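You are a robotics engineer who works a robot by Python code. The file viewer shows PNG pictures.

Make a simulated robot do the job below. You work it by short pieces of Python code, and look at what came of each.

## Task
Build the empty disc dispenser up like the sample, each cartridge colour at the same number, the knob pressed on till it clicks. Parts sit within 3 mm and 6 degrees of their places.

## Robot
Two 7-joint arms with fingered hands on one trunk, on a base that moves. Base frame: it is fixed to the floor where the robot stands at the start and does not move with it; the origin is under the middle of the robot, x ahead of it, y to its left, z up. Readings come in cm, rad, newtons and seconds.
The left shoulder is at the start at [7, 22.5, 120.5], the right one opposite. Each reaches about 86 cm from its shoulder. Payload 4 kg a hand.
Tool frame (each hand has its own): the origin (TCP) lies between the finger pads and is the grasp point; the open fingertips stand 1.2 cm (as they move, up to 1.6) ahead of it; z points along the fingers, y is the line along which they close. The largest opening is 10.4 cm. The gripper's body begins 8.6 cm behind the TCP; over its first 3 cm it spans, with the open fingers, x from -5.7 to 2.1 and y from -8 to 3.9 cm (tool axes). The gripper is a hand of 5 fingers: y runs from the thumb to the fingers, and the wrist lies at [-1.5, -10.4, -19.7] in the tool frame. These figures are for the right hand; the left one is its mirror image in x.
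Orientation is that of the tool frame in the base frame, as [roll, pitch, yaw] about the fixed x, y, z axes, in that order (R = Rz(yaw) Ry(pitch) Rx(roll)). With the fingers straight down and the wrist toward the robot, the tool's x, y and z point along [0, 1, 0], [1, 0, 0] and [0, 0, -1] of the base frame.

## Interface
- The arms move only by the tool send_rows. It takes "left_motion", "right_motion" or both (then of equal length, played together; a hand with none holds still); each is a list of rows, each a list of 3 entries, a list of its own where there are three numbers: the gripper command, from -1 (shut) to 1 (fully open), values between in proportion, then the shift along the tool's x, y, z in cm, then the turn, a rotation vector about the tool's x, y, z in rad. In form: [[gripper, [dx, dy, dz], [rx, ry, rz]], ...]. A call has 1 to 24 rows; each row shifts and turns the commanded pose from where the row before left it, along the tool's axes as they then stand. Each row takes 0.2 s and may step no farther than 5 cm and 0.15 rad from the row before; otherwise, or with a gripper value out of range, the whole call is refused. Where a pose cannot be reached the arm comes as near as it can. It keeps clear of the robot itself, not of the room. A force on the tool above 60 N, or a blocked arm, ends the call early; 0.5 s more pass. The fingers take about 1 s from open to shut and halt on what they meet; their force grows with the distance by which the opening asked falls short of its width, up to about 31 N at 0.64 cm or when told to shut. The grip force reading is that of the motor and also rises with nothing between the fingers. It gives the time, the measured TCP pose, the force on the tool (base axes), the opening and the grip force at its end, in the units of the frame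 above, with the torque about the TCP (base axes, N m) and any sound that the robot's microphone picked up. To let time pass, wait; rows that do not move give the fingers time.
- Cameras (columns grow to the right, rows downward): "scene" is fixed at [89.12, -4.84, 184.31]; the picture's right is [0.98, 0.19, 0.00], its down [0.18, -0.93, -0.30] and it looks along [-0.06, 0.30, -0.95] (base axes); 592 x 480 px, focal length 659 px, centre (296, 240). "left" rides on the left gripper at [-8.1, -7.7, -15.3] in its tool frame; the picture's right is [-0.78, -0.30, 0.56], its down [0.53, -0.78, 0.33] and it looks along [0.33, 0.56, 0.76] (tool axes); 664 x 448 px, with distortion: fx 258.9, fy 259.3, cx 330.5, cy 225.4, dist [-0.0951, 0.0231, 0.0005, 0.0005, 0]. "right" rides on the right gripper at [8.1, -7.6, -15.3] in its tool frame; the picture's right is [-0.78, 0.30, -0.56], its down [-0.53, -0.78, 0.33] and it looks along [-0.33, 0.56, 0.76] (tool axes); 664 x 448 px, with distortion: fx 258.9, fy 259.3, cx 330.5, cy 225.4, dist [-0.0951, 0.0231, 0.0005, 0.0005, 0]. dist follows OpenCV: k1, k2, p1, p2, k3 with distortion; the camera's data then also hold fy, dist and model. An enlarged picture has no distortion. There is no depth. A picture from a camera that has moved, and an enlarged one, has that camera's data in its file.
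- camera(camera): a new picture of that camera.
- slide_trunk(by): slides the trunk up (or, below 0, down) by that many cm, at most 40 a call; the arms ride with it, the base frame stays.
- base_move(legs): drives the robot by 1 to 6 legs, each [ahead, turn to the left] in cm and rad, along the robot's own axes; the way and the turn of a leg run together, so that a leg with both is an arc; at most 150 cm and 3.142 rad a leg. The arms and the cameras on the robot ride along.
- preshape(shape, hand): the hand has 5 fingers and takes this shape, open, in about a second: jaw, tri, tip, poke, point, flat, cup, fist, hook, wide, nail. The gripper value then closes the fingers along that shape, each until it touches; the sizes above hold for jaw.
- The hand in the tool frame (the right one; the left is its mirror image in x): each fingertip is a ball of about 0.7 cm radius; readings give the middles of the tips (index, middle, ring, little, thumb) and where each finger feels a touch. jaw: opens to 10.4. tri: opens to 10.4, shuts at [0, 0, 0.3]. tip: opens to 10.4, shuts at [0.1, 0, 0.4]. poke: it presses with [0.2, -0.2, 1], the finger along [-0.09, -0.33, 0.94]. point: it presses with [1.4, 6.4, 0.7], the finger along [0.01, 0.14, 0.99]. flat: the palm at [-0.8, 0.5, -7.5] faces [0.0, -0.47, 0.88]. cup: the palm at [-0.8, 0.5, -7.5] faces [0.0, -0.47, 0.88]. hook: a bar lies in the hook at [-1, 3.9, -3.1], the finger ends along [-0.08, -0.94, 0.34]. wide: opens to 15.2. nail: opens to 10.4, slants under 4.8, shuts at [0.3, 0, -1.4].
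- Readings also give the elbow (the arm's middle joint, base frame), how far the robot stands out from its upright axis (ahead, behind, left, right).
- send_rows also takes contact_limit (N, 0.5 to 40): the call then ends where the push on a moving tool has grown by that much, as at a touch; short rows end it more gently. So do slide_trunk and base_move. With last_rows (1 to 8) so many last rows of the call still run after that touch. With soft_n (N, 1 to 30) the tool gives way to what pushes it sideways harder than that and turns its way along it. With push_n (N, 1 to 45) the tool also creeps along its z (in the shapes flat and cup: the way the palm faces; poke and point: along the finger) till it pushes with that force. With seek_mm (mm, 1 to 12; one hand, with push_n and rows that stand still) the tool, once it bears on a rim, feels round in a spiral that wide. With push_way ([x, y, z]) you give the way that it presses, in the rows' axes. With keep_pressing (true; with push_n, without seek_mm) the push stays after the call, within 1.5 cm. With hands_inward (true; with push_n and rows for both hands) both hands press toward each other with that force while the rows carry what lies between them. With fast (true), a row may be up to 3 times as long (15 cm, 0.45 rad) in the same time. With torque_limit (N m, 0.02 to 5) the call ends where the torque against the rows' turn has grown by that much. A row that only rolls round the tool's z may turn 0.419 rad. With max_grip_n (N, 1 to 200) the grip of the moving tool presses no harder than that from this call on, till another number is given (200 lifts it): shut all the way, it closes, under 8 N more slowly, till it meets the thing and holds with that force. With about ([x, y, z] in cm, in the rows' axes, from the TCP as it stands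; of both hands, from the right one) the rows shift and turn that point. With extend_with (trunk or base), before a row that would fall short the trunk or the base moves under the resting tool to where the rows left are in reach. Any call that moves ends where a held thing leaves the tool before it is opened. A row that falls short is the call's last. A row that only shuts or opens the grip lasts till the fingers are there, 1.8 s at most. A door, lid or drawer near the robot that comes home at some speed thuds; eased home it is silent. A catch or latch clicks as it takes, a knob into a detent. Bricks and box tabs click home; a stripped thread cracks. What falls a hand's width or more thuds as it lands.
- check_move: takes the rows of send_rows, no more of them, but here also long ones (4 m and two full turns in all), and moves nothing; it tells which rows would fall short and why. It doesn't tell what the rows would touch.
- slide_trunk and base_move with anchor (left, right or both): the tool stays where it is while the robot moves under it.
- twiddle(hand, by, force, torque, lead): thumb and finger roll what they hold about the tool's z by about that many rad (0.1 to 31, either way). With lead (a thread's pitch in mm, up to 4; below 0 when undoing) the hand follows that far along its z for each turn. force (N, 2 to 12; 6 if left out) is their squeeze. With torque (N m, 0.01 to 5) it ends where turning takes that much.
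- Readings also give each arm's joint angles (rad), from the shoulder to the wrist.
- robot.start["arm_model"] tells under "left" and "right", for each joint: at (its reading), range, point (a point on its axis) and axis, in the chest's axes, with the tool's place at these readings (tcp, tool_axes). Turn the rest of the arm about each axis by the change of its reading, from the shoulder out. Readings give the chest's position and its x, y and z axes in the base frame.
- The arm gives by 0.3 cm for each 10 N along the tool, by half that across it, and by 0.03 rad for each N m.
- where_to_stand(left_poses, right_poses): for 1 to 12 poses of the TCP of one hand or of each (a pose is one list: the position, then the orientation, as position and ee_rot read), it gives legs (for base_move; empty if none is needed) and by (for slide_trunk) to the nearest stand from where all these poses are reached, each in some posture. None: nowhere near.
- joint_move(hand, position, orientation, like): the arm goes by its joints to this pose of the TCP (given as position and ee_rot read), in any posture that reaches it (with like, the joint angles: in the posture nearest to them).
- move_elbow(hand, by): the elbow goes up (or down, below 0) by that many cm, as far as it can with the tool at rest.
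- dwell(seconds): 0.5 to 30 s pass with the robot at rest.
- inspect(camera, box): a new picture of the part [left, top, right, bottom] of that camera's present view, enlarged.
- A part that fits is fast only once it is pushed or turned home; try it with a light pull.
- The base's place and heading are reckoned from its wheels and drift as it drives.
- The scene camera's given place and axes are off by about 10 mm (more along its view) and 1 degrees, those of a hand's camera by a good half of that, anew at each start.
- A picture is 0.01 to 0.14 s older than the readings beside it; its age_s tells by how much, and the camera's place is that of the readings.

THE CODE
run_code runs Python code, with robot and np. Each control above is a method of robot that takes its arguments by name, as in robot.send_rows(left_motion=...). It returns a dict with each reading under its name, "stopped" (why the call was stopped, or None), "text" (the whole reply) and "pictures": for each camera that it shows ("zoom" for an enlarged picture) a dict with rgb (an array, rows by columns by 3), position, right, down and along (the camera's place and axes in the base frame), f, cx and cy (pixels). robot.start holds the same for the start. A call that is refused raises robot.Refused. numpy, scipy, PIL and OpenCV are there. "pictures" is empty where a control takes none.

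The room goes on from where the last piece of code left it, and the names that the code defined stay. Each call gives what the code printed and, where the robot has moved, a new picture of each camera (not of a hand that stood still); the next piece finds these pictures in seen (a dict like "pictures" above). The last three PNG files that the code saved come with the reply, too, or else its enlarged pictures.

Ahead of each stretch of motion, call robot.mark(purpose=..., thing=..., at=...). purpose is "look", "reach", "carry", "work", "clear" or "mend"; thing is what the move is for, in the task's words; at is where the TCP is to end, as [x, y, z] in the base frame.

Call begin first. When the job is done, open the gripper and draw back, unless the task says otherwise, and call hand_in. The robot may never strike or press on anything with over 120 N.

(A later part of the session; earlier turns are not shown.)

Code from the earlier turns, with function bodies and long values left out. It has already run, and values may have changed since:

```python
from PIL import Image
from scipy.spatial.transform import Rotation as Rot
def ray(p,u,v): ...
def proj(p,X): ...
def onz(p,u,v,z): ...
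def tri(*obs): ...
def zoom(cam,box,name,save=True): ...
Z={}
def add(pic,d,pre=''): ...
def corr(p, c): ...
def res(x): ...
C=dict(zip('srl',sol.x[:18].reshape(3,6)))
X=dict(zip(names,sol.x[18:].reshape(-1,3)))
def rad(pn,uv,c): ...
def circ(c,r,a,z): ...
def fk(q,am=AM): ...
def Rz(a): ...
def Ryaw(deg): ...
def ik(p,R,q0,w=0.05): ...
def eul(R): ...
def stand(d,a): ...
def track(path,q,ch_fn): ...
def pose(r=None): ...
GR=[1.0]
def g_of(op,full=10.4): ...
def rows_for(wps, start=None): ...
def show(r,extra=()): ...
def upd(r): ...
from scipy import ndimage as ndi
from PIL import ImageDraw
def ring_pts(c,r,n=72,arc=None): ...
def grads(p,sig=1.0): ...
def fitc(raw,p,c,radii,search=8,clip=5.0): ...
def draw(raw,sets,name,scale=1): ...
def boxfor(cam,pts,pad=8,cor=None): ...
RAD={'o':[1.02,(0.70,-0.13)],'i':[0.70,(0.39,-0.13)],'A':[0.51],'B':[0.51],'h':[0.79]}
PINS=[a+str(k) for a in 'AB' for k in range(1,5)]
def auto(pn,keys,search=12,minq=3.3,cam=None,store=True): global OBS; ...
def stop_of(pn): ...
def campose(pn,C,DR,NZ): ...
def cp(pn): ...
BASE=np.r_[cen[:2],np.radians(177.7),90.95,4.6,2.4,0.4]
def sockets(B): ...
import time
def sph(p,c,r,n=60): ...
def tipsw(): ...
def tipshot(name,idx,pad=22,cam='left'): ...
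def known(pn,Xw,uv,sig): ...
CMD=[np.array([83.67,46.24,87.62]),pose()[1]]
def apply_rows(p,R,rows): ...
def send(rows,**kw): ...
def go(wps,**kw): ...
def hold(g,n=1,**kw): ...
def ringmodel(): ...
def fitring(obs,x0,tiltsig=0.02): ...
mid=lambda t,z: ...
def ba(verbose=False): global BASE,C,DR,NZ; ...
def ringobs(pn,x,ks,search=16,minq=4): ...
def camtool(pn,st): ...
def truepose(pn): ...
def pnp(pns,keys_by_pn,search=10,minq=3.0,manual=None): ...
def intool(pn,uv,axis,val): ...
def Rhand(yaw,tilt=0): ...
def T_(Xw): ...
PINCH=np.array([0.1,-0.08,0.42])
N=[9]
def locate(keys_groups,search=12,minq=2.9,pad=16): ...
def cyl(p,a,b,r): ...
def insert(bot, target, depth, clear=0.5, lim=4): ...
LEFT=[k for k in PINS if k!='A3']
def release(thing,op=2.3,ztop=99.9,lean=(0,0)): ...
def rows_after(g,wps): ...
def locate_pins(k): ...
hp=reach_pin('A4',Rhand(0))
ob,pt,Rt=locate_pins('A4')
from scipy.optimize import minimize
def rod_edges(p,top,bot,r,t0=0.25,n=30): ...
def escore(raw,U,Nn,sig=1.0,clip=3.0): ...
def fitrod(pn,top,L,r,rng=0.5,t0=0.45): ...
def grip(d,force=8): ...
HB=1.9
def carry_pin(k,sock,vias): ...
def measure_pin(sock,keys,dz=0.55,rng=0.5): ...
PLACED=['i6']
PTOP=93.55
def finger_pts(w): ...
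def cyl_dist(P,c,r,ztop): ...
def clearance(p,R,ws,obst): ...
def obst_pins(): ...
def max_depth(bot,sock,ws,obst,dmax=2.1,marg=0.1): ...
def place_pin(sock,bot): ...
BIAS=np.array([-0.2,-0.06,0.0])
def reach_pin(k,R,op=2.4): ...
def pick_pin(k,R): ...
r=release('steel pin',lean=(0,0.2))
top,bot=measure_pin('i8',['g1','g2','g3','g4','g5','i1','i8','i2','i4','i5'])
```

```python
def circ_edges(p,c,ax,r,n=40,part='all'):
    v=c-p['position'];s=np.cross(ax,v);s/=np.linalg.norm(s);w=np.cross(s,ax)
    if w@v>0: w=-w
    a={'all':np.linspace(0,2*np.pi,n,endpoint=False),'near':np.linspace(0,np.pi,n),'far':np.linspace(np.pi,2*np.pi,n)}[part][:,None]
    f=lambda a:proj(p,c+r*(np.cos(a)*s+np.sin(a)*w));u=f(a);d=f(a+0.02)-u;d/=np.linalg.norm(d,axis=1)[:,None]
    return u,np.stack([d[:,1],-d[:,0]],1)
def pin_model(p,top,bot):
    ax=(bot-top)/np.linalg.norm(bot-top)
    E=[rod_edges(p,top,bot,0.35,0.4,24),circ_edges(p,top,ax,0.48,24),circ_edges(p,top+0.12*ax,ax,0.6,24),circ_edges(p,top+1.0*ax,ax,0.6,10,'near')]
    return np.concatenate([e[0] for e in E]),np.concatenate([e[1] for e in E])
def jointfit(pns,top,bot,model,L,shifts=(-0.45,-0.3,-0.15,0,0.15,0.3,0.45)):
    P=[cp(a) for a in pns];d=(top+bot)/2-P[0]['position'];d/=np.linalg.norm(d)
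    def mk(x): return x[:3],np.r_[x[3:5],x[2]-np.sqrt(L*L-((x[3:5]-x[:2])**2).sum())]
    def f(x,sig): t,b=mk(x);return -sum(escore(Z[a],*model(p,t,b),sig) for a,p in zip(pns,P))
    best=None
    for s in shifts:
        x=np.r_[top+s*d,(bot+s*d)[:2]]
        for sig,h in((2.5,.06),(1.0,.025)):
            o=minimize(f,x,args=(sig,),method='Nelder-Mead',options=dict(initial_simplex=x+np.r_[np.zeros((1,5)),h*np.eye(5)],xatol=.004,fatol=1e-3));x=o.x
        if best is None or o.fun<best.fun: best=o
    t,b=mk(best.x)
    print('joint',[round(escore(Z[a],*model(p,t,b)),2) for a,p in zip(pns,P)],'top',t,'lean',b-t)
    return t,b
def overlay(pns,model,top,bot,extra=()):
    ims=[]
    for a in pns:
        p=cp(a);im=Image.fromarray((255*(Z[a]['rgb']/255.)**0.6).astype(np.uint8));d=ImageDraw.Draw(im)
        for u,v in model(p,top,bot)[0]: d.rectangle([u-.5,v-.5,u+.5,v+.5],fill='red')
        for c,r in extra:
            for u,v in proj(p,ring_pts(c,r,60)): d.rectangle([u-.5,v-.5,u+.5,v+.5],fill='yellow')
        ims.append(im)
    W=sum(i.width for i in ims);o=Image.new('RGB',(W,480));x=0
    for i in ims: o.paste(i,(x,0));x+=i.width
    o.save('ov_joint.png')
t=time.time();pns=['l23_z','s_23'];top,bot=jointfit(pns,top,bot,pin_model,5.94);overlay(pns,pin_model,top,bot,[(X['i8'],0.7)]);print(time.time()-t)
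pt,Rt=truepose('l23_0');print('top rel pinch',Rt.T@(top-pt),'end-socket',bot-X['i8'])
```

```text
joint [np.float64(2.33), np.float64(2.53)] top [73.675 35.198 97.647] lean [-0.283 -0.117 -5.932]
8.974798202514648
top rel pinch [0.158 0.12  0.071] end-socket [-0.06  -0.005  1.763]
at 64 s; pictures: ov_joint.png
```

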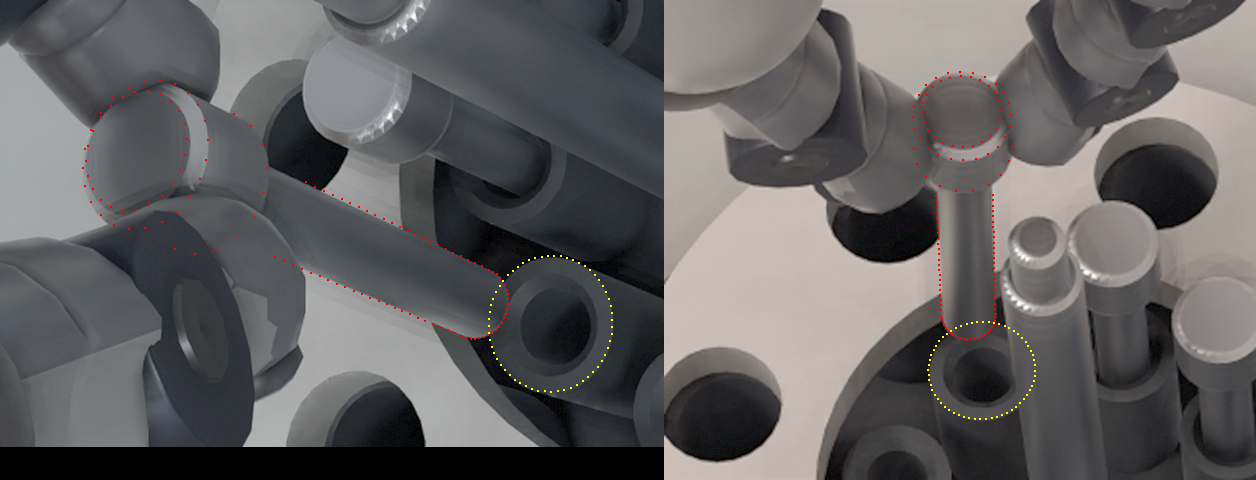

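```python
def plan_insert(top,bot,target,gain=1.0):
    ax=(bot-top)/np.linalg.norm(bot-top);w=np.cross(ax,[0,0,-1.]);w=gain*w/max(np.linalg.norm(w),1e-9)*np.arcsin(np.linalg.norm(w))
    dR=Rot.from_rotvec(w).as_matrix();pt,Rt=truepose('l%d_0'%N[0])
    ptn=target+dR@(pt-bot)          # true TCP with the end at the mouth
    return ptn,dR@Rt,ptn-(pt-CMD[0]),dR@CMD[1],bot[2]-target[2]
def place(top,bot,target,ws,obst,dmax,marg=0.1,lim=4,dmin=0.5):
    ptn,Rtn,pc,Rc,h=plan_insert(top,bot,target)
    for d in np.arange(dmax,dmin,-0.05):
        c=clearance(ptn-[0,0,d],Rtn,ws,obst)
        if c[0]>=marg: break
    print('depth',round(d,2),c)
    return go([(pc+[0,0,0.6*h],Rc,None,0.5),(pc-[0,0,d],Rc,None,0.5)],contact_limit=lim)
def place_pin(sock,top,bot): return place(top,bot,X[sock],(1.2,1.7,2.3),obst_pins(),2.1)
def after(sock):
    zoom('left',[300,225,430,335],'l_a',False);zoom('scene',boxfor('scene',[X[sock],X[sock]+[0,0,6]],16,C['s']),'s_a',False)
    o=Image.new('RGB',(664+592,480));x=0
    for a in('l_a','s_a'): o.paste(Image.fromarray((255*(Z[a]['rgb']/255.)**0.6).astype(np.uint8)),(x,0));x+=664
    o.save('after.png')
r=place_pin('i8',top,bot);after('i8')
```

```text
depth 1.15 (0.12, 'i7')
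t 65.3 stop None cmd [73.545 34.986 94.762] read-cmd [-0.025 -0.026  0.068] [ 0.007  0.005 -0.007] F [0.5, 0.2, -0.7] open 0.57 gf 8.1 touch [[-0.16, 0.53, 0.42], None, None, None, [0.03, -0.51, 0.27]]
   q [0.606, 1.901, -1.051, 2.176, 0.756, -0.981, 1.656] elbow [40.43, 46.8, 128.8] []
at 65 s; pictures: scene, left, after.png
```

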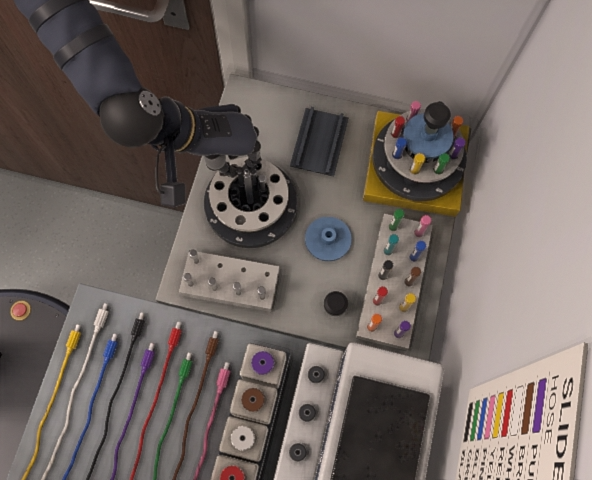

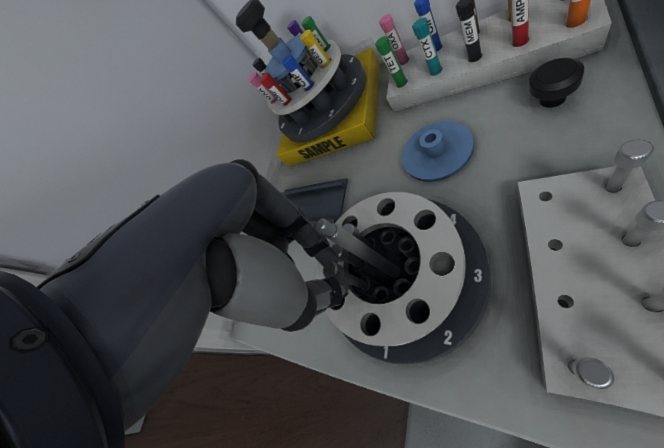

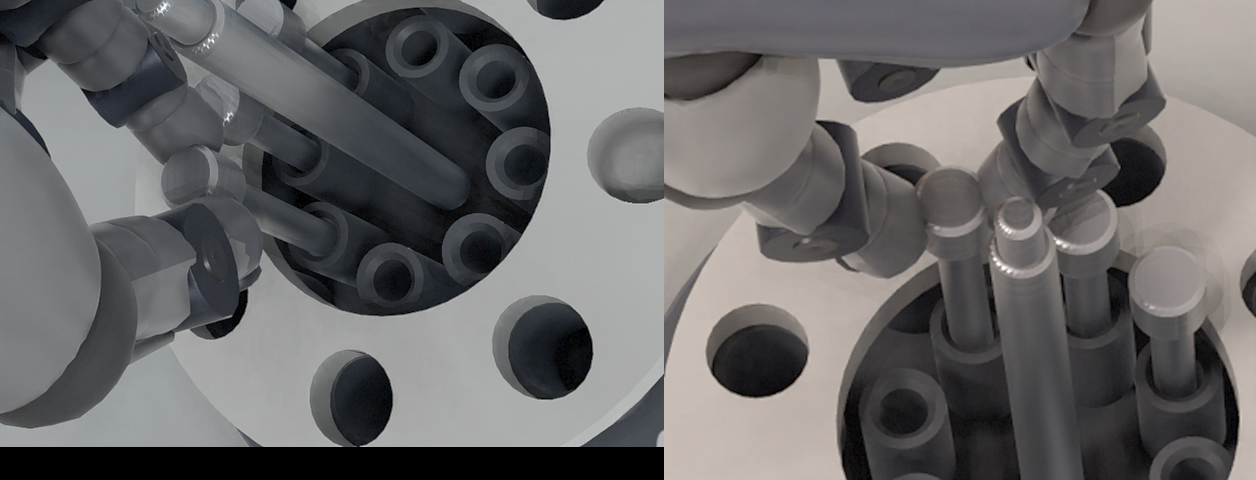

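```python
def slerp(Ra,Rb,t): return Ra@Rot.from_rotvec(Rot.from_matrix(Ra.T@Rb).as_rotvec()*t).as_matrix()
def carry_pin(k,sock,vias,R2=None):
    p0=CMD[0].copy();R=CMD[1].copy();s=X[sock];R2=R if R2 is None else R2
    tc=s+[0,0,HB+5.5]-R2@PINCH-BIAS
    robot.mark(purpose='carry',thing='steel pin',at=(tc-[0,0,HB+1.5]).tolist())
    n=len(vias)
    wp=[(p0+[0,0,2.4],R,None,0.8),(p0+[0,0,5.6],R,None,2)]+[(v,slerp(R,R2,(i+1)/(n+0.3)),None,3) for i,v in enumerate(vias)]+[(tc+[0,0,2.6],R2,None,2.6),(tc,R2,None,1.3)]
    rows=rows_for(wp,tuple(CMD));c=robot.check_move(left_motion=rows)['text'];assert c.startswith('every'),c
    LEFT.remove(k)
    return send(rows)
def measure_pin(sock,keys,joint=True):
    ob,(pt,Rt)=locate([keys],14,3.8,20)
    n=N[0];top0=pt+Rt@(PINCH+[0.03,0.08,0])+[0,0,0.42]
    pn='l%d_z'%n;zoom('left',boxfor('left',[top0,top0-[0,0,6],X[sock]],14,C['l']),pn,False)
    p=cp(pn);uv,b,s,U=fitc(Z[pn],p,top0,[0.48,(0.6,-0.12)],18,clip=3)
    top=onz(p,*uv,top0[2])
    bot,q=fitrod(pn,top,5.94,0.35,0.6)
    print('single: top-nominal',top-top0,'q',round(s,2),'| lean',bot-top,'q',round(q,2),'| end-socket',bot-X[sock])
    sn='s_%d'%n;zoom('scene',boxfor('scene',[top,bot,X[sock]],9,C['s']),sn,False)
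    if joint:
        top,bot=jointfit([pn,sn],top,bot,pin_model,5.94,(-0.25,0,0.25));print('top-nominal',top-top0,'end-socket',bot-X[sock])
    overlay([pn,sn],pin_model,top,bot,[(X[sock],0.7)])
    return top,bot
r=release('steel pin',lean=(-0.3,0));PLACED.append('i8')
pick_pin('A1',Rhand(32))
carry_pin('A1','i1',[[70.2,25.5,100.3],[71.3,30,100.6]],Rhand(58))
top,bot=measure_pin('i1',['g1','g2','g3','g4','g5','i1','i3','i2','i4','i5'])
```

```text
t 67.4 stop None cmd [73.245 34.986 99.9  ] read-cmd [-0.175 -0.166  0.06 ] [ 0.007  0.005 -0.007] F [0.4, 0.0, -0.1] open 2.03 gf 0.1 touch None
   q [0.642, 1.99, -0.946, 2.213, 0.927, -1.018, 1.545] elbow [38.63, 46.53, 131.18] []
pick clearance (1.79, 'B1')
t 69.7 stop None cmd [69.862 21.845 92.385] read-cmd [-0.162  0.105 -0.085] [ 0.009  0.006 -0.005] F [0.3, 0.1, -0.1] open 2.03 gf 0.0 touch None
   q [0.497, 1.515, -0.827, 2.375, 0.667, -1.543, 1.833] elbow [47.59, 45.06, 118.78] []
pnp [('A1', [0.1, -0.2]), ('B1', [0.6, 0.8]), ('B2', [-0.1, -0.2]), ('B3', [-0.2, -0.2]), ('B4', [-0.3, -0.1])] 
 true-cmd [-0.105  0.027 -0.041] [ 0.009  0.003 -0.007]
correction [-0.095 -0.091  0.04 ] n 5
t 70.6 stop None cmd [69.768 21.754 92.425] read-cmd [-0.228 -0.004 -0.025] [ 0.007  0.005 -0.005] F [-0.1, -0.4, 0.1] open 0.64 gf 7.9 touch [[-0.08, 0.39, 0.35], None, None, None, [0.03, -0.75, 0.26]]
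   q [0.497, 1.515, -0.827, 2.381, 0.667, -1.546, 1.836] elbow [47.59, 45.06, 118.78] []
t 73.7 stop None cmd [73.015 33.492 97.772] read-cmd [-0.145  0.018  0.038] [ 0.004 -0.001 -0.002] F [-0.2, -0.1, -0.3] open 0.74 gf 8.3 touch [[-0.21, 0.62, 0.41], None, None, None, [-0.12, -0.62, 0.23]]
   q [0.579, 1.717, -0.771, 2.154, 0.953, -1.557, 1.922] elbow [44.43, 46.69, 124.4] []
pnp [('g1', [-0.2, 0.2]), ('g2', [-0.2, 0.3]), ('g3', [0.0, -0.4]), ('g4', [0.1, 0.3]), ('g5', [-1.3, 0.2]), ('i1', [0.1, -0.3]), ('i3', [0.1, -0.3]), ('i2', [0.3, -0.2]), ('i4', [0.3, -0.1]), ('i5', [0.1, 0.1])] 
 true-cmd [ 0.046 -0.063  0.082] [ 0.002 -0.    -0.005]
single: top-nominal [0.108 0.044 0.   ] q 1.94 | lean [-0.077 -0.186 -5.937] q 2.71 | end-socket [ 0.295 -0.06   1.965]
joint [np.float64(2.27), np.float64(2.31)] top [73.08  33.463 97.965] lean [-0.07  -0.16  -5.937]
top-nominal [ 0.129 -0.036  0.111] end-socket [ 0.322 -0.114  2.075]
at 74 s; pictures: scene, left, ov_l24_0.png, ov_l25_0.png, ov_joint.png
```

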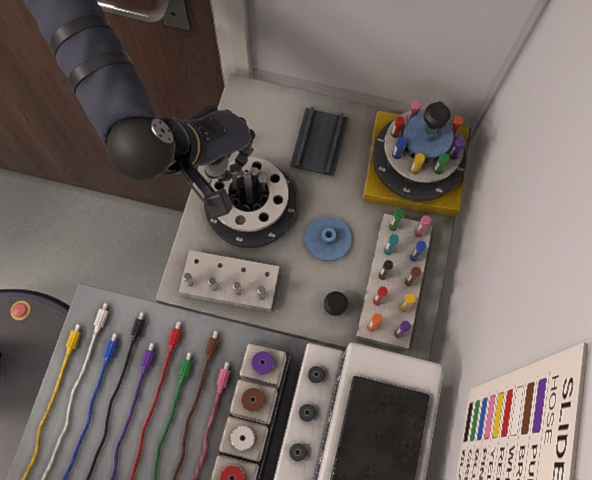

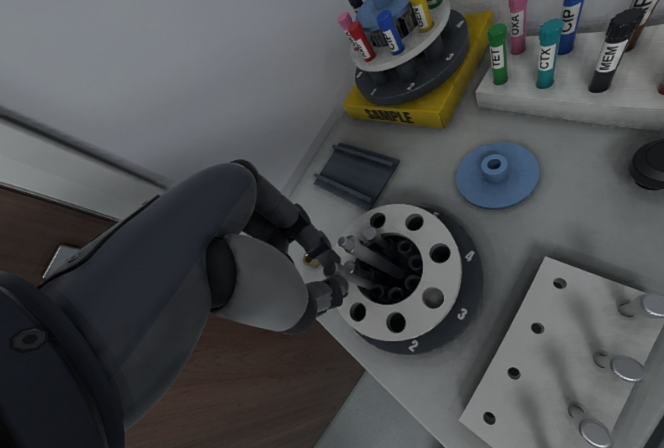

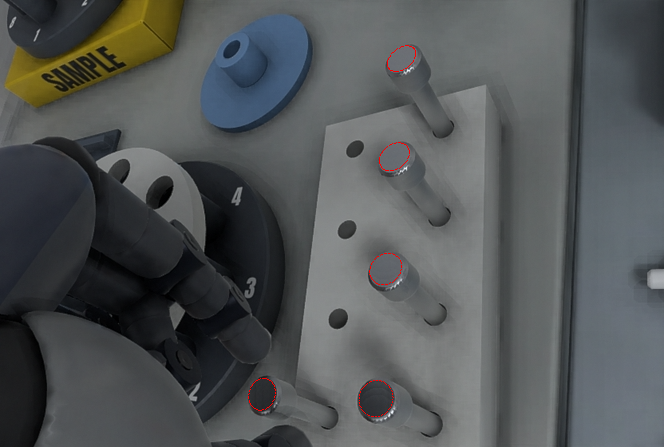

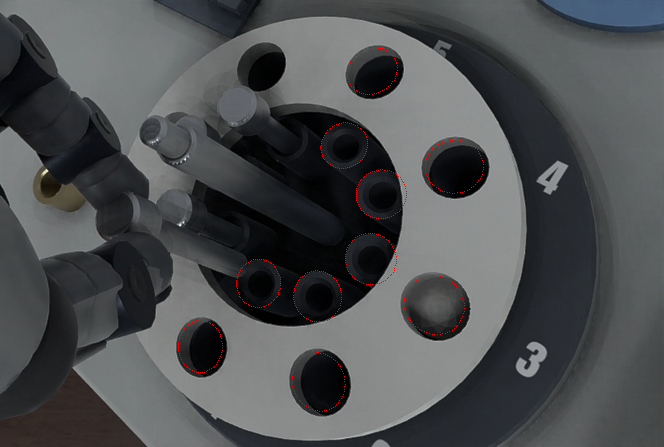

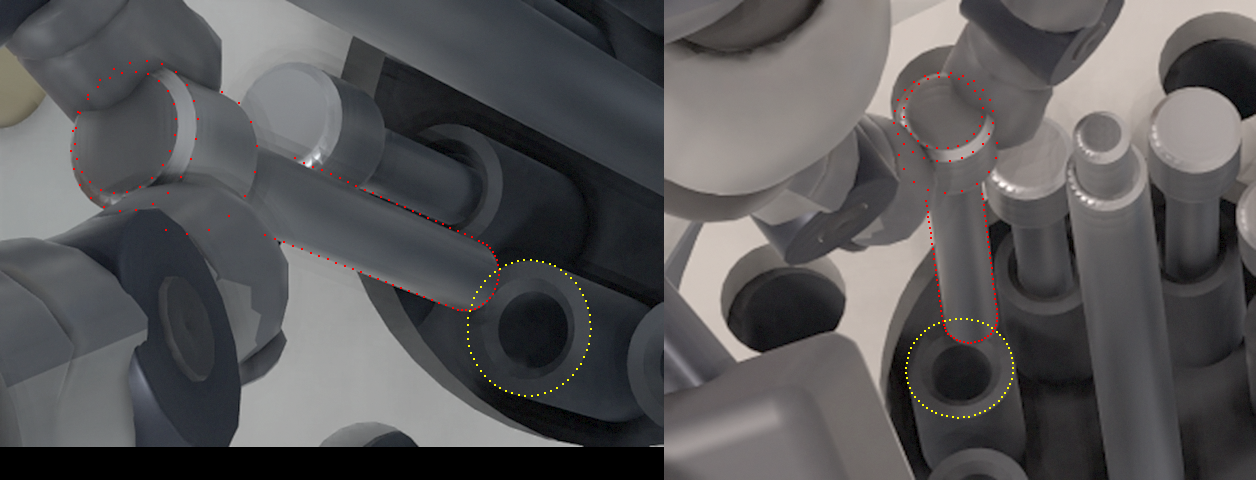

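```python
r=place_pin('i1',top,bot);after('i1')
def chk(poses):
    p_,R_=tuple(CMD);rows=[]
    for p,R in poses:
        rows.append([GR[0],(R_.T@(np.array(p)-p_)).tolist(),Rot.from_matrix(R_.T@R).as_rotvec().tolist()]);p_,R_=np.array(p),R
    return robot.check_move(left_motion=rows)['text'].split('\nleft fingertips')[0]
print(chk([(CMD[0]+[0,0,5],CMD[1]),(X['B4']+[0,0,5],Rhand(25,25)),(X['B4'],Rhand(25,25)),(X['B4']+[0,0,8],Rhand(25,25)),(X['i5']+[0,0,10],Rhand(55,25)),(X['i5']+[0,0,4],Rhand(55,25))]))
ob_=obst_pins()+[('i1',X['i1'],.65,PTOP)]
for yaw in(45,50,55,60,70):
  for tilt in(15,20,25):
    R=Rhand(yaw,tilt);print(yaw,tilt,clearance(X['i5']+[0,0,6-1.15-0.45]-R@PINCH,R,(1.2,2.3),[o for o in ob_ if o[0][0]=='s']),end='; ')
```

```text
depth 0.95 (0.12, 'i8')
t 75.4 stop None cmd [72.625 33.45  94.749] read-cmd [ 0.035 -0.05   0.061] [ 0.004  0.005 -0.005] F [-0.2, -0.9, -1.4] open 0.74 gf 8.6 touch [[-0.15, 0.59, 0.34], None, None, None, [-0.13, -0.57, 0.26]]
   q [0.527, 1.688, -0.824, 2.164, 0.855, -1.532, 1.995] elbow [44.84, 46.48, 123.5] []
every row is in reach
45 15 (0.59, 'shaft'); 45 20 (0.59, 'shaft'); 45 25 (0.6, 'shaft'); 50 15 (0.72, 'shaft'); 50 20 (0.72, 'shaft'); 50 25 (0.73, 'shaft'); 55 15 (0.81, 'spigot'); 55 20 (0.84, 'shaft'); 55 25 (0.84, 'shaft'); 60 15 (0.74, 'spigot'); 60 20 (0.95, 'shaft'); 60 25 (0.96, 'shaft'); 70 15 (0.63, 'spigot'); 70 20 (0.98, 'spigot'); 70 25 (1.18, 'shaft');
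at 75 s; pictures: scene, left, after.png
```

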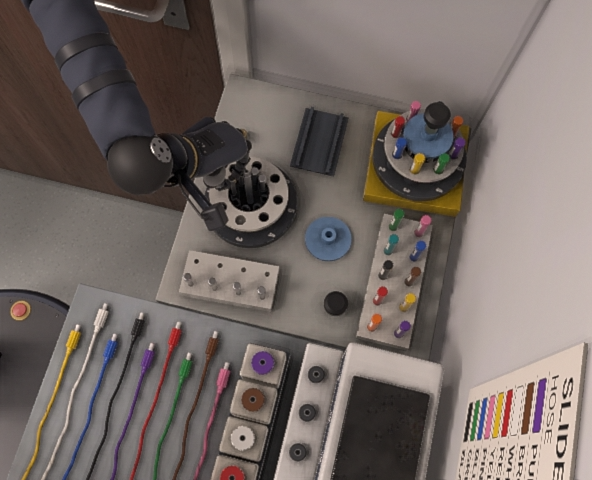

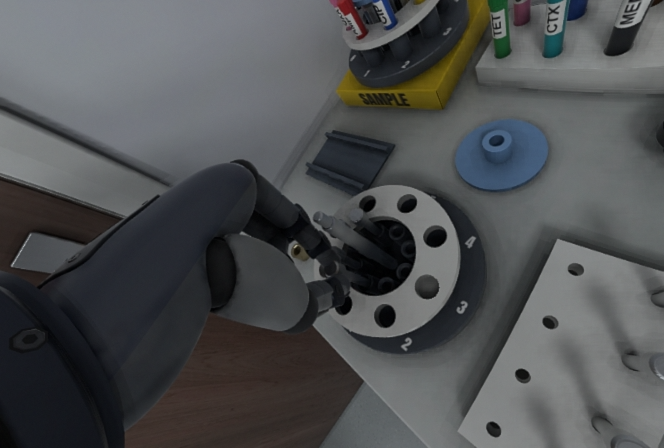

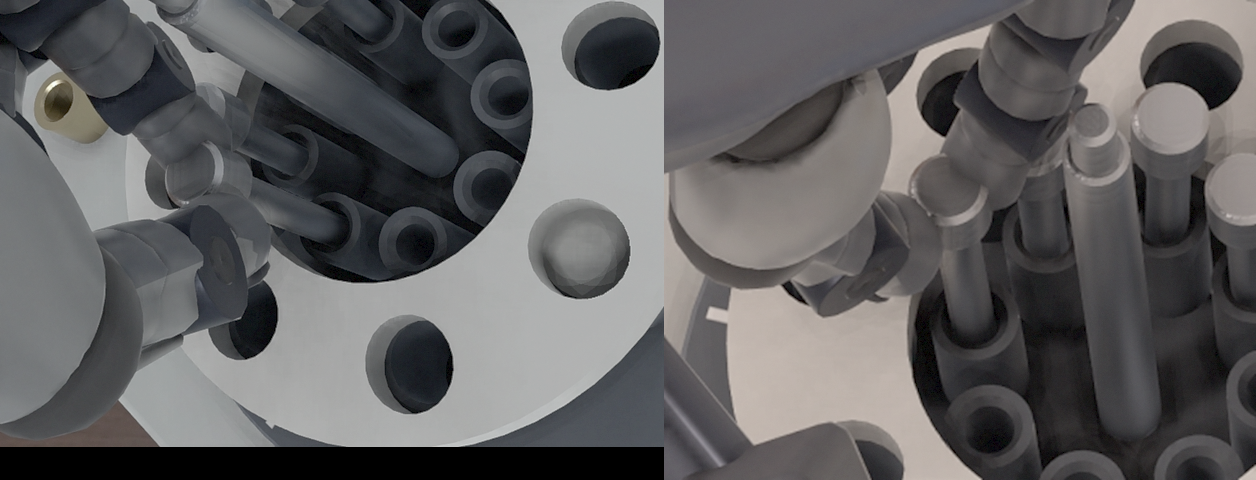

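```python
ZB=np.mean([X['pb%d'%i][2] for i in range(4)]);print(ZB)
RAD['q']=[0.39]
for k in PINS: X['q'+k]=np.r_[X[k][:2],ZB]
TOPT=[None]
def locate_pins(k,skip=()):
    keys=[a for a in LEFT if a not in skip]+['q'+a for a in PINS if a not in LEFT]
    ob,(pt,Rt)=locate([keys],12,3.0,22)
    return ob,pt,Rt
def pick_pin(k,R):
    hp=reach_pin(k,R)
    ob,pt,Rt=locate_pins(k);e=hp-(pt+Rt@PINCH);print('correction',e,'n',len(ob))
    assert np.linalg.norm(e)<0.45 and len(ob)>=3
    r=grip(e);assert r['left_touch'] and r['left_touch'][0] and r['left_touch'][4]
    ob,pt,Rt=locate_pins(k,(k,))
    pn='l%d_z'%N[0];zoom('left',boxfor('left',[X[k],X['q'+k]],22,C['l']),pn,False);p=cp(pn)
    def f(x):
        top=np.r_[x,X[k][2]];bot=top+(X['q'+k]-top)*5.94/4.0;ax=(bot-top)/np.linalg.norm(bot-top)
        E=[circ_edges(p,top,ax,0.48,24),circ_edges(p,top+0.12*ax,ax,0.6,24),circ_edges(p,top+1.0*ax,ax,0.6,10,'near')]
        return -escore(Z[pn],np.concatenate([e[0] for e in E]),np.concatenate([e[1] for e in E]))
    g=np.arange(-.3,.31,.03);sc=np.array([[f(X[k][:2]+[a,b]) for b in g] for a in g]);i,j=np.unravel_index(sc.argmin(),sc.shape)
    top=X[k]+[g[i],g[j],0];TOPT[0]=Rt.T@(top-pt);print('top moved',g[i],g[j],'q',-sc.min(),'top in tool',TOPT[0])
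def measure_pin(sock,keys,joint=False):
    ob,(pt,Rt)=locate([keys],14,3.8,20)
    n=N[0];top0=pt+Rt@TOPT[0]
    pn='l%d_z'%n;zoom('left',boxfor('left',[top0,top0-[0,0,6],X[sock]],14,C['l']),pn,False)
    p=cp(pn);uv,b,s,U=fitc(Z[pn],p,top0,[0.48,(0.6,-0.12)],12,clip=3)
    o,d=ray(p,*uv);top=o+d*np.linalg.norm(top0-o)
    bot,q=fitrod(pn,top,5.94,0.35,0.6)
    print('single: top-nominal',top-top0,'q',round(s,2),'| lean',bot-top,'q',round(q,2),'| end-socket',bot-X[sock])
    sn='s_%d'%n;zoom('scene',boxfor('scene',[top,bot,X[sock]],9,C['s']),sn,False)
    if joint:
        top,bot=jointfit([pn,sn],top,bot,pin_model,5.94,(-0.25,0,0.25));print('top-nominal',top-top0,'end-socket',bot-X[sock])
    overlay([pn,sn],pin_model,top,bot,[(X[sock],0.7)])
    return top,bot
r=release('steel pin',lean=(-0.2,-0.3));PLACED.append('i1')
BIAS=np.array([-0.1,-0.03,0.0])
pick_pin('B4',Rhand(30,20))
carry_pin('B4','i5',[[80.2,22.5,100.2],[78.8,29.5,100.6]],Rhand(50,20))
top,bot=measure_pin('i5',['g1','g2','g3','g4','g5','g6','i3','i2','i4','i5'])
```

```text
88.23891381199653
t 77.5 stop None cmd [72.425 33.15  99.9  ] read-cmd [0.025 0.14  0.   ] [ 0.005  0.006 -0.004] F [-0.2, -0.4, -0.9] open 2.57 gf 0.0 touch None
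   q [0.593, 1.731, -0.731, 2.19, 0.965, -1.62, 1.915] elbow [44.27, 46.55, 124.74] []
pick clearance (0.82, 'B3')
t 80.0 stop None cmd [80.709 18.368 92.321] read-cmd [-0.279 -0.118  0.009] [ 0.004  0.007 -0.005] F [0.5, -0.1, 0.2] open 2.57 gf 0.0 touch None
   q [0.92, 0.995, -1.016, 1.843, 0.559, -1.934, 1.33] elbow [58.24, 35.31, 109.52] []
pnp [('B2', [-0.9, 0.4]), ('B3', [-0.2, -1.4]), ('B4', [-0.3, 0.5]), ('qA1', [0.9, -0.1]), ('qA2', [1.0, -0.1])] 
 true-cmd [-0.126 -0.08  -0.13 ] [ 0.004  0.003 -0.006]
correction [0.026 0.047 0.129] n 5
t 80.9 stop None cmd [80.736 18.415 92.449] read-cmd [-0.246 -0.085 -0.099] [ 0.004  0.007 -0.005] F [0.4, 0.1, 0.0] open 1.05 gf 1.6 touch [[-0.13, 0.53, 0.43], None, None, None, [0.01, -0.69, 0.27]]
   q [0.922, 0.993, -1.016, 1.843, 0.56, -1.936, 1.328] elbow [58.24, 35.31, 109.52] []
pnp [('B2', [-0.9, 0.0]), ('B3', [-0.4, -0.1]), ('qA1', [0.5, -0.4]), ('qA2', [0.6, -0.4]), ('qA3', [0.5, 6.2])] 
 true-cmd [-0.112 -0.122 -0.194] [ 0.     0.004 -0.005]
top moved -2.7755575615628914e-16 -0.06000000000000022 q 2.048244842720711 top in tool [ 0.277 -0.101 -0.084]
t 84.8 stop None cmd [77.814 33.18  97.713] read-cmd [-0.124 -0.05   0.087] [ 0.007  0.007 -0.005] F [-0.6, -0.8, -0.6] open 0.78 gf 7.5 touch [[-0.12, 0.44, 0.37], None, None, None, [0.09, -0.71, 0.27]]
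   q [1.189, 1.37, -1.246, 1.847, 0.841, -1.901, 1.461] elbow [52.45, 42.54, 117.83] []
pnp [('g1', [-0.3, 0.0]), ('g2', [-0.5, 0.3]), ('g3', [0.1, -0.7]), ('g4', [0.5, -0.2]), ('g5', [-0.5, 0.2]), ('g6', [-0.1, 0.1]), ('i2', [0.9, 0.0])] 
 true-cmd [-0.085 -0.192 -0.038] [ 0.007  0.008 -0.003]
single: top-nominal [0.008 0.006 0.004] q 2.07 | lean [-0.179 -0.057 -5.937] q 2.94 | end-socket [-0.163 -0.234  1.966]
at 85 s; pictures: scene, left, ov_l27_0.png, ov_l28_0.png, ov_joint.png
```

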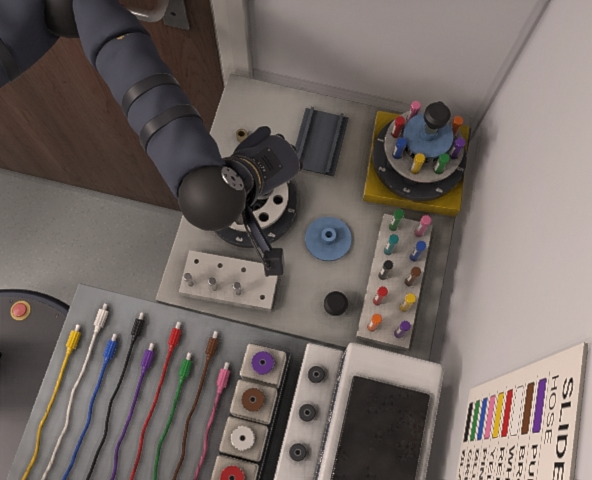

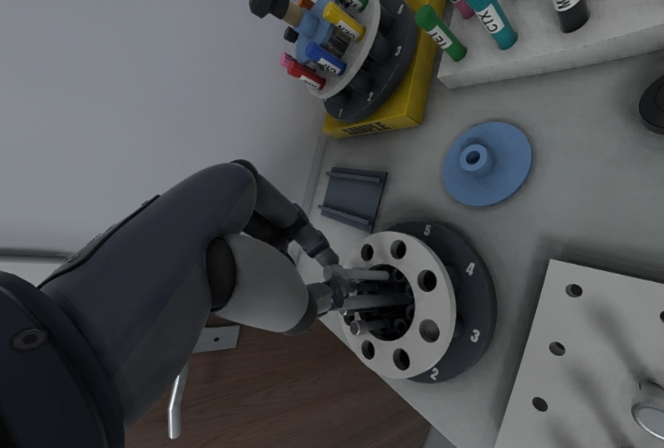

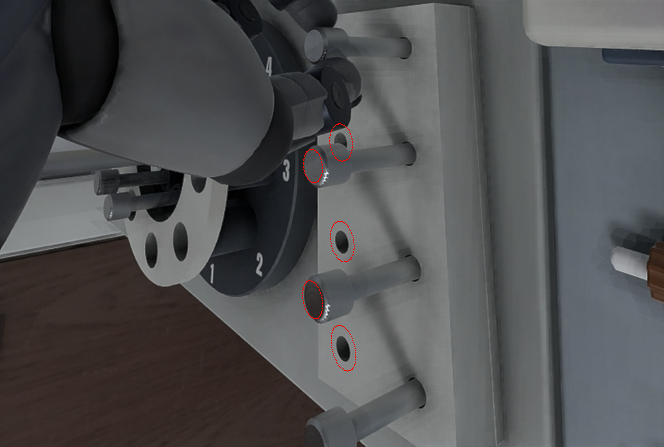

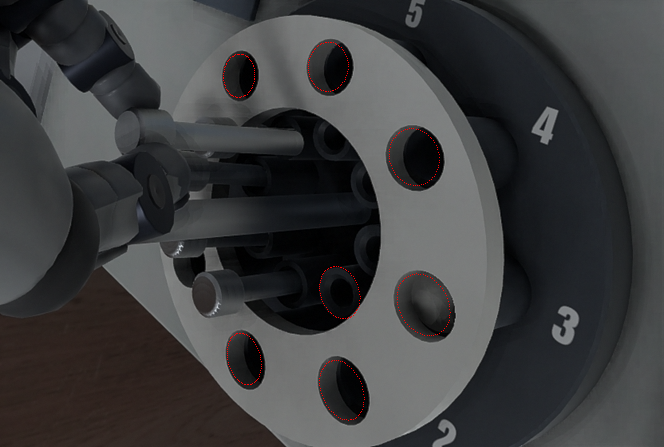

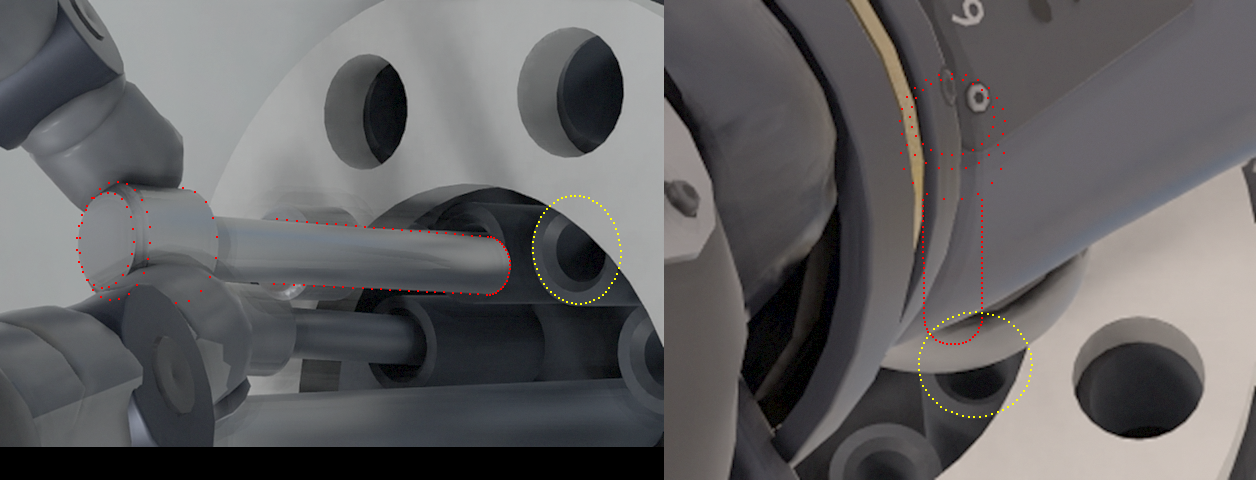

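```python
r=place_pin('i5',top,bot);after('i5')
```

```text
depth 2.1 (0.27, 'i6')
t 87.1 stop None cmd [77.803 33.359 93.657] read-cmd [-0.043  0.121  0.073] [ 0.003  0.004 -0.002] F [-0.8, -0.7, 0.6] open 0.78 gf 7.9 touch [[-0.14, 0.5, 0.41], None, None, None, [-0.05, -0.68, 0.31]]
   q [1.105, 1.368, -1.283, 1.841, 0.789, -1.801, 1.545] elbow [52.15, 42.61, 116.72] []
at 87 s; pictures: scene, left, after.png
```

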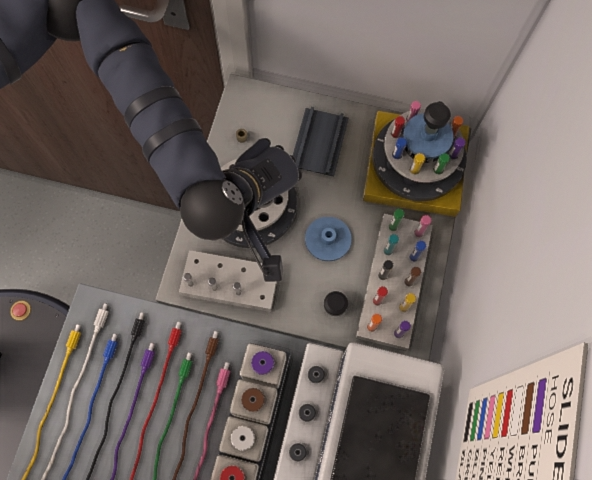

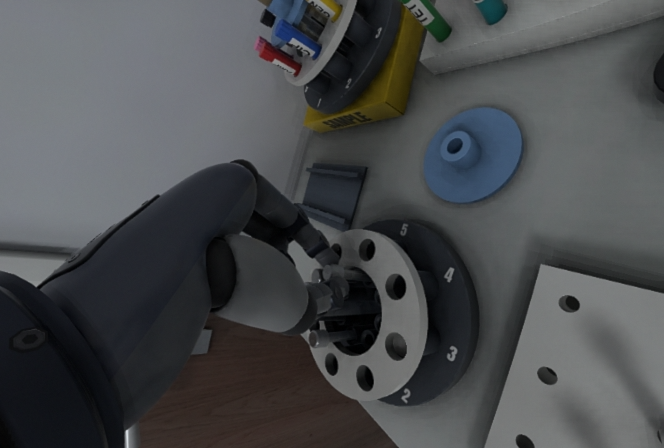

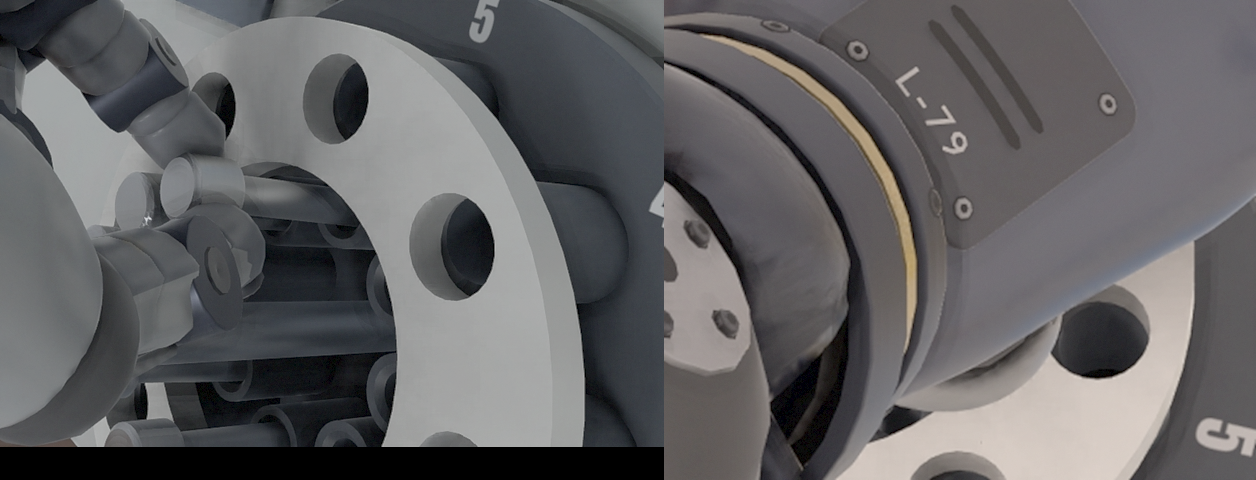

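```python
r=release('steel pin',lean=(0.5,-0.5));PLACED.append('i5')
BIAS=np.array([-0.12,-0.1,-0.05])
pick_pin('B3',Rhand(22,20))
zoom('scene',[222,158,282,208],'s_chk')
carry_pin('B3','i4',[[76.9,22.5,100.0],[76.9,28,100.3]],Rhand(6,20))
top,bot=measure_pin('i4',['g1','g2','g3','g4','g5','g6','g8','i3','i2','i4'])
Image.fromarray(Z['s_chk']['rgb']).save('chk.png')
```

```text
t 89.3 stop None cmd [78.303 32.859 99.9  ] read-cmd [-0.023 -0.019 -0.05 ] [ 0.003  0.002 -0.   ] F [-0.5, 0.5, -0.3] open 2.32 gf 0.0 touch None
   q [1.243, 1.367, -1.25, 1.857, 0.833, -1.932, 1.456] elbow [52.55, 42.62, 118.17] []
pick clearance (0.58, 'B2')
t 91.6 stop None cmd [77.125 18.326 92.366] read-cmd [-0.205  0.024 -0.066] [0.008 0.002 0.   ] F [-0.4, -0.5, 0.5] open 2.32 gf 0.0 touch None
   q [1.145, 1.138, -1.361, 2.039, 0.682, -1.822, 1.445] elbow [57.47, 37.88, 114.27] []
pnp [('B1', [-0.7, 0.7]), ('B2', [-1.3, -1.5]), ('B3', [-1.0, 0.3]), ('qA1', [0.7, -0.2]), ('qA2', [9.6, -3.6]), ('qA3', [-0.0, -1.4]), ('qA4', [0.7, 1.1]), ('qB4', [0.4, 1.6])] 
 true-cmd [-0.162 -0.208 -0.037] [ 0.003  0.002 -0.001]
correction [ 0.042  0.106 -0.014] n 8
t 92.6 stop None cmd [77.167 18.432 92.351] read-cmd [-0.187 -0.002 -0.071] [0.008 0.002 0.   ] F [-1.0, -0.5, -0.4] open 0.74 gf 7.8 touch [[-0.28, 0.38, 0.38], None, None, None, [-0.11, -0.86, 0.22]]
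   q [1.143, 1.14, -1.361, 2.037, 0.681, -1.817, 1.443] elbow [57.21, 37.86, 114.47] []
pnp [('B1', [-0.5, 0.6]), ('B2', [-1.2, -0.6]), ('qA1', [0.7, -0.5]), ('qA4', [0.7, 0.0]), ('qB4', [0.6, 0.3])] 
 true-cmd [-0.167 -0.125 -0.155] [ 0.004  0.002 -0.001]
top moved -0.03000000000000025 -0.12000000000000016 q 2.1387280825969963 top in tool [ 0.136 -0.18  -0.193]
t 95.6 stop None cmd [76.941 31.445 97.763] read-cmd [-0.131 -0.105  0.027] [ 0.005  0.004 -0.004] F [0.4, 0.0, 0.2] open 0.75 gf 3.7 touch [[-0.21, 0.37, 0.37], None, None, None, [-0.23, -0.66, 0.22]]
   q [1.134, 1.641, -1.278, 2.124, 0.791, -1.335, 0.96] elbow [45.17, 46.76, 121.2] []
pnp [('g1', [-0.6, -0.1]), ('g2', [-0.1, 0.5]), ('g3', [0.1, -0.1]), ('g4', [0.4, -0.2]), ('g5', [-0.5, 0.5]), ('g8', [-0.3, 0.0]), ('i4', [1.0, -0.7])] 
 true-cmd [-0.081 -0.169 -0.034] [ 0.005  0.003 -0.005]
single: top-nominal [ 0.069 -0.038 -0.005] q 2.11 | lean [ 0.061  0.072 -5.939] q 2.56 | end-socket [ 0.089 -0.221  2.061]
at 96 s; pictures: scene, left, ov_l31_0.png, ov_joint.png, chk.png
```

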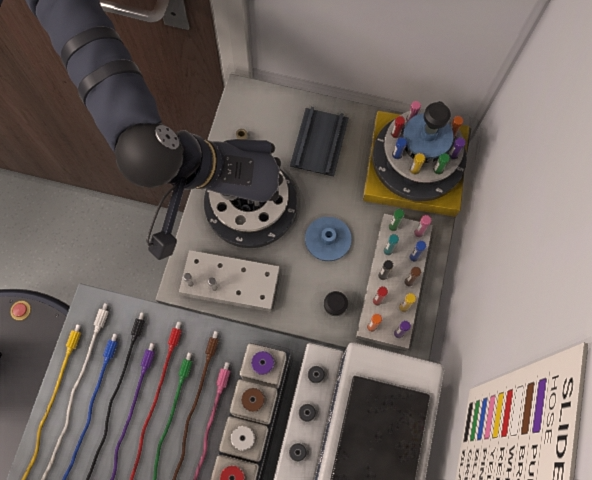

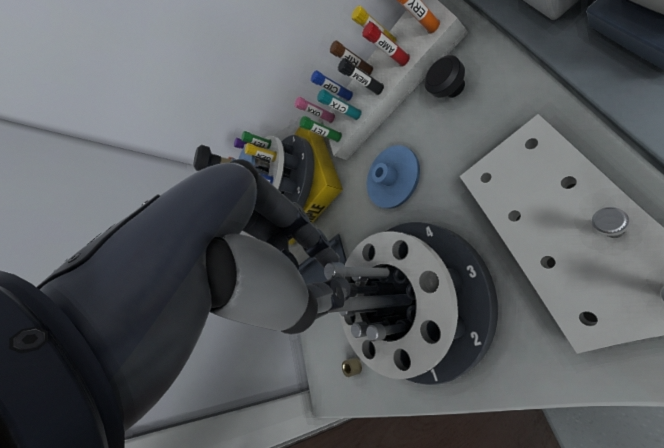

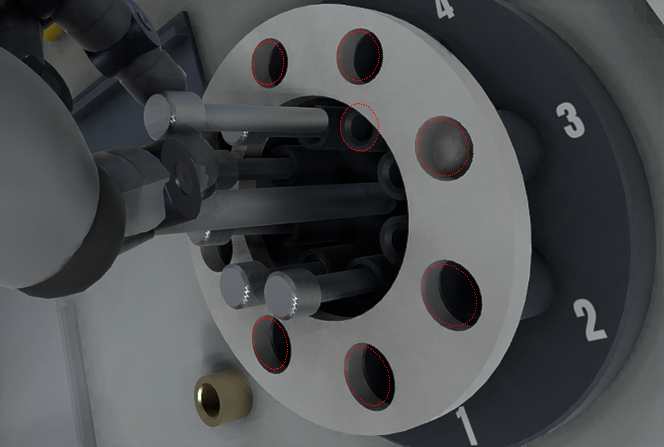

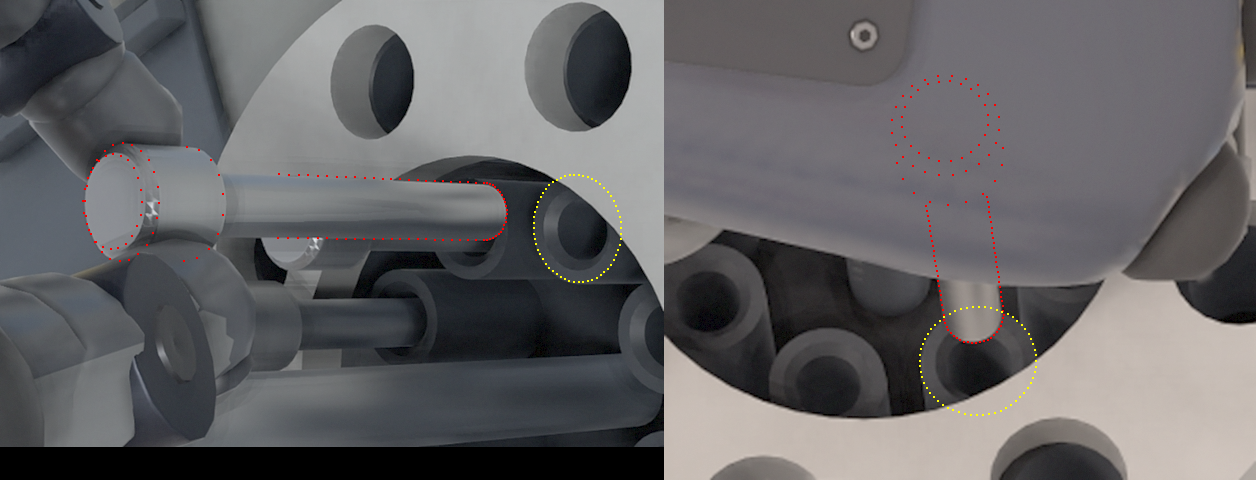

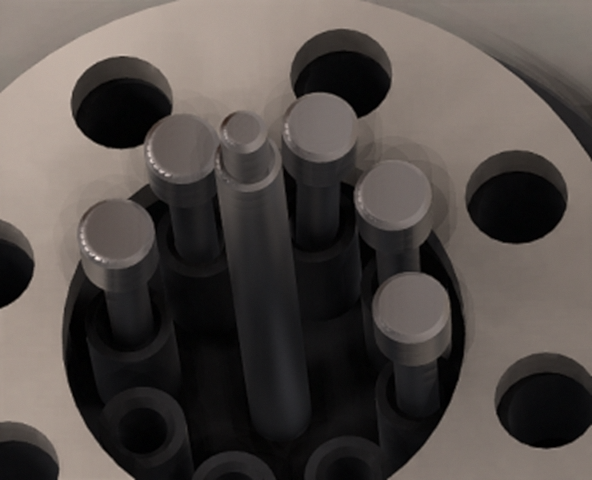

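```python
r=place_pin('i4',top,bot);after('i4')
```

```text
depth 1.35 (0.11, 'i5')
t 97.6 stop None cmd [76.91  31.735 94.351] read-cmd [-0.07  -0.045 -0.061] [ 0.006  0.005 -0.004] F [-0.1, 0.0, -0.4] open 0.77 gf 3.5 touch [[-0.23, 0.41, 0.31], None, None, None, [-0.19, -0.72, 0.19]]
   q [1.077, 1.627, -1.326, 2.094, 0.738, -1.26, 1.016] elbow [45.26, 46.17, 120.82] []
at 98 s; pictures: scene, left, after.png
```

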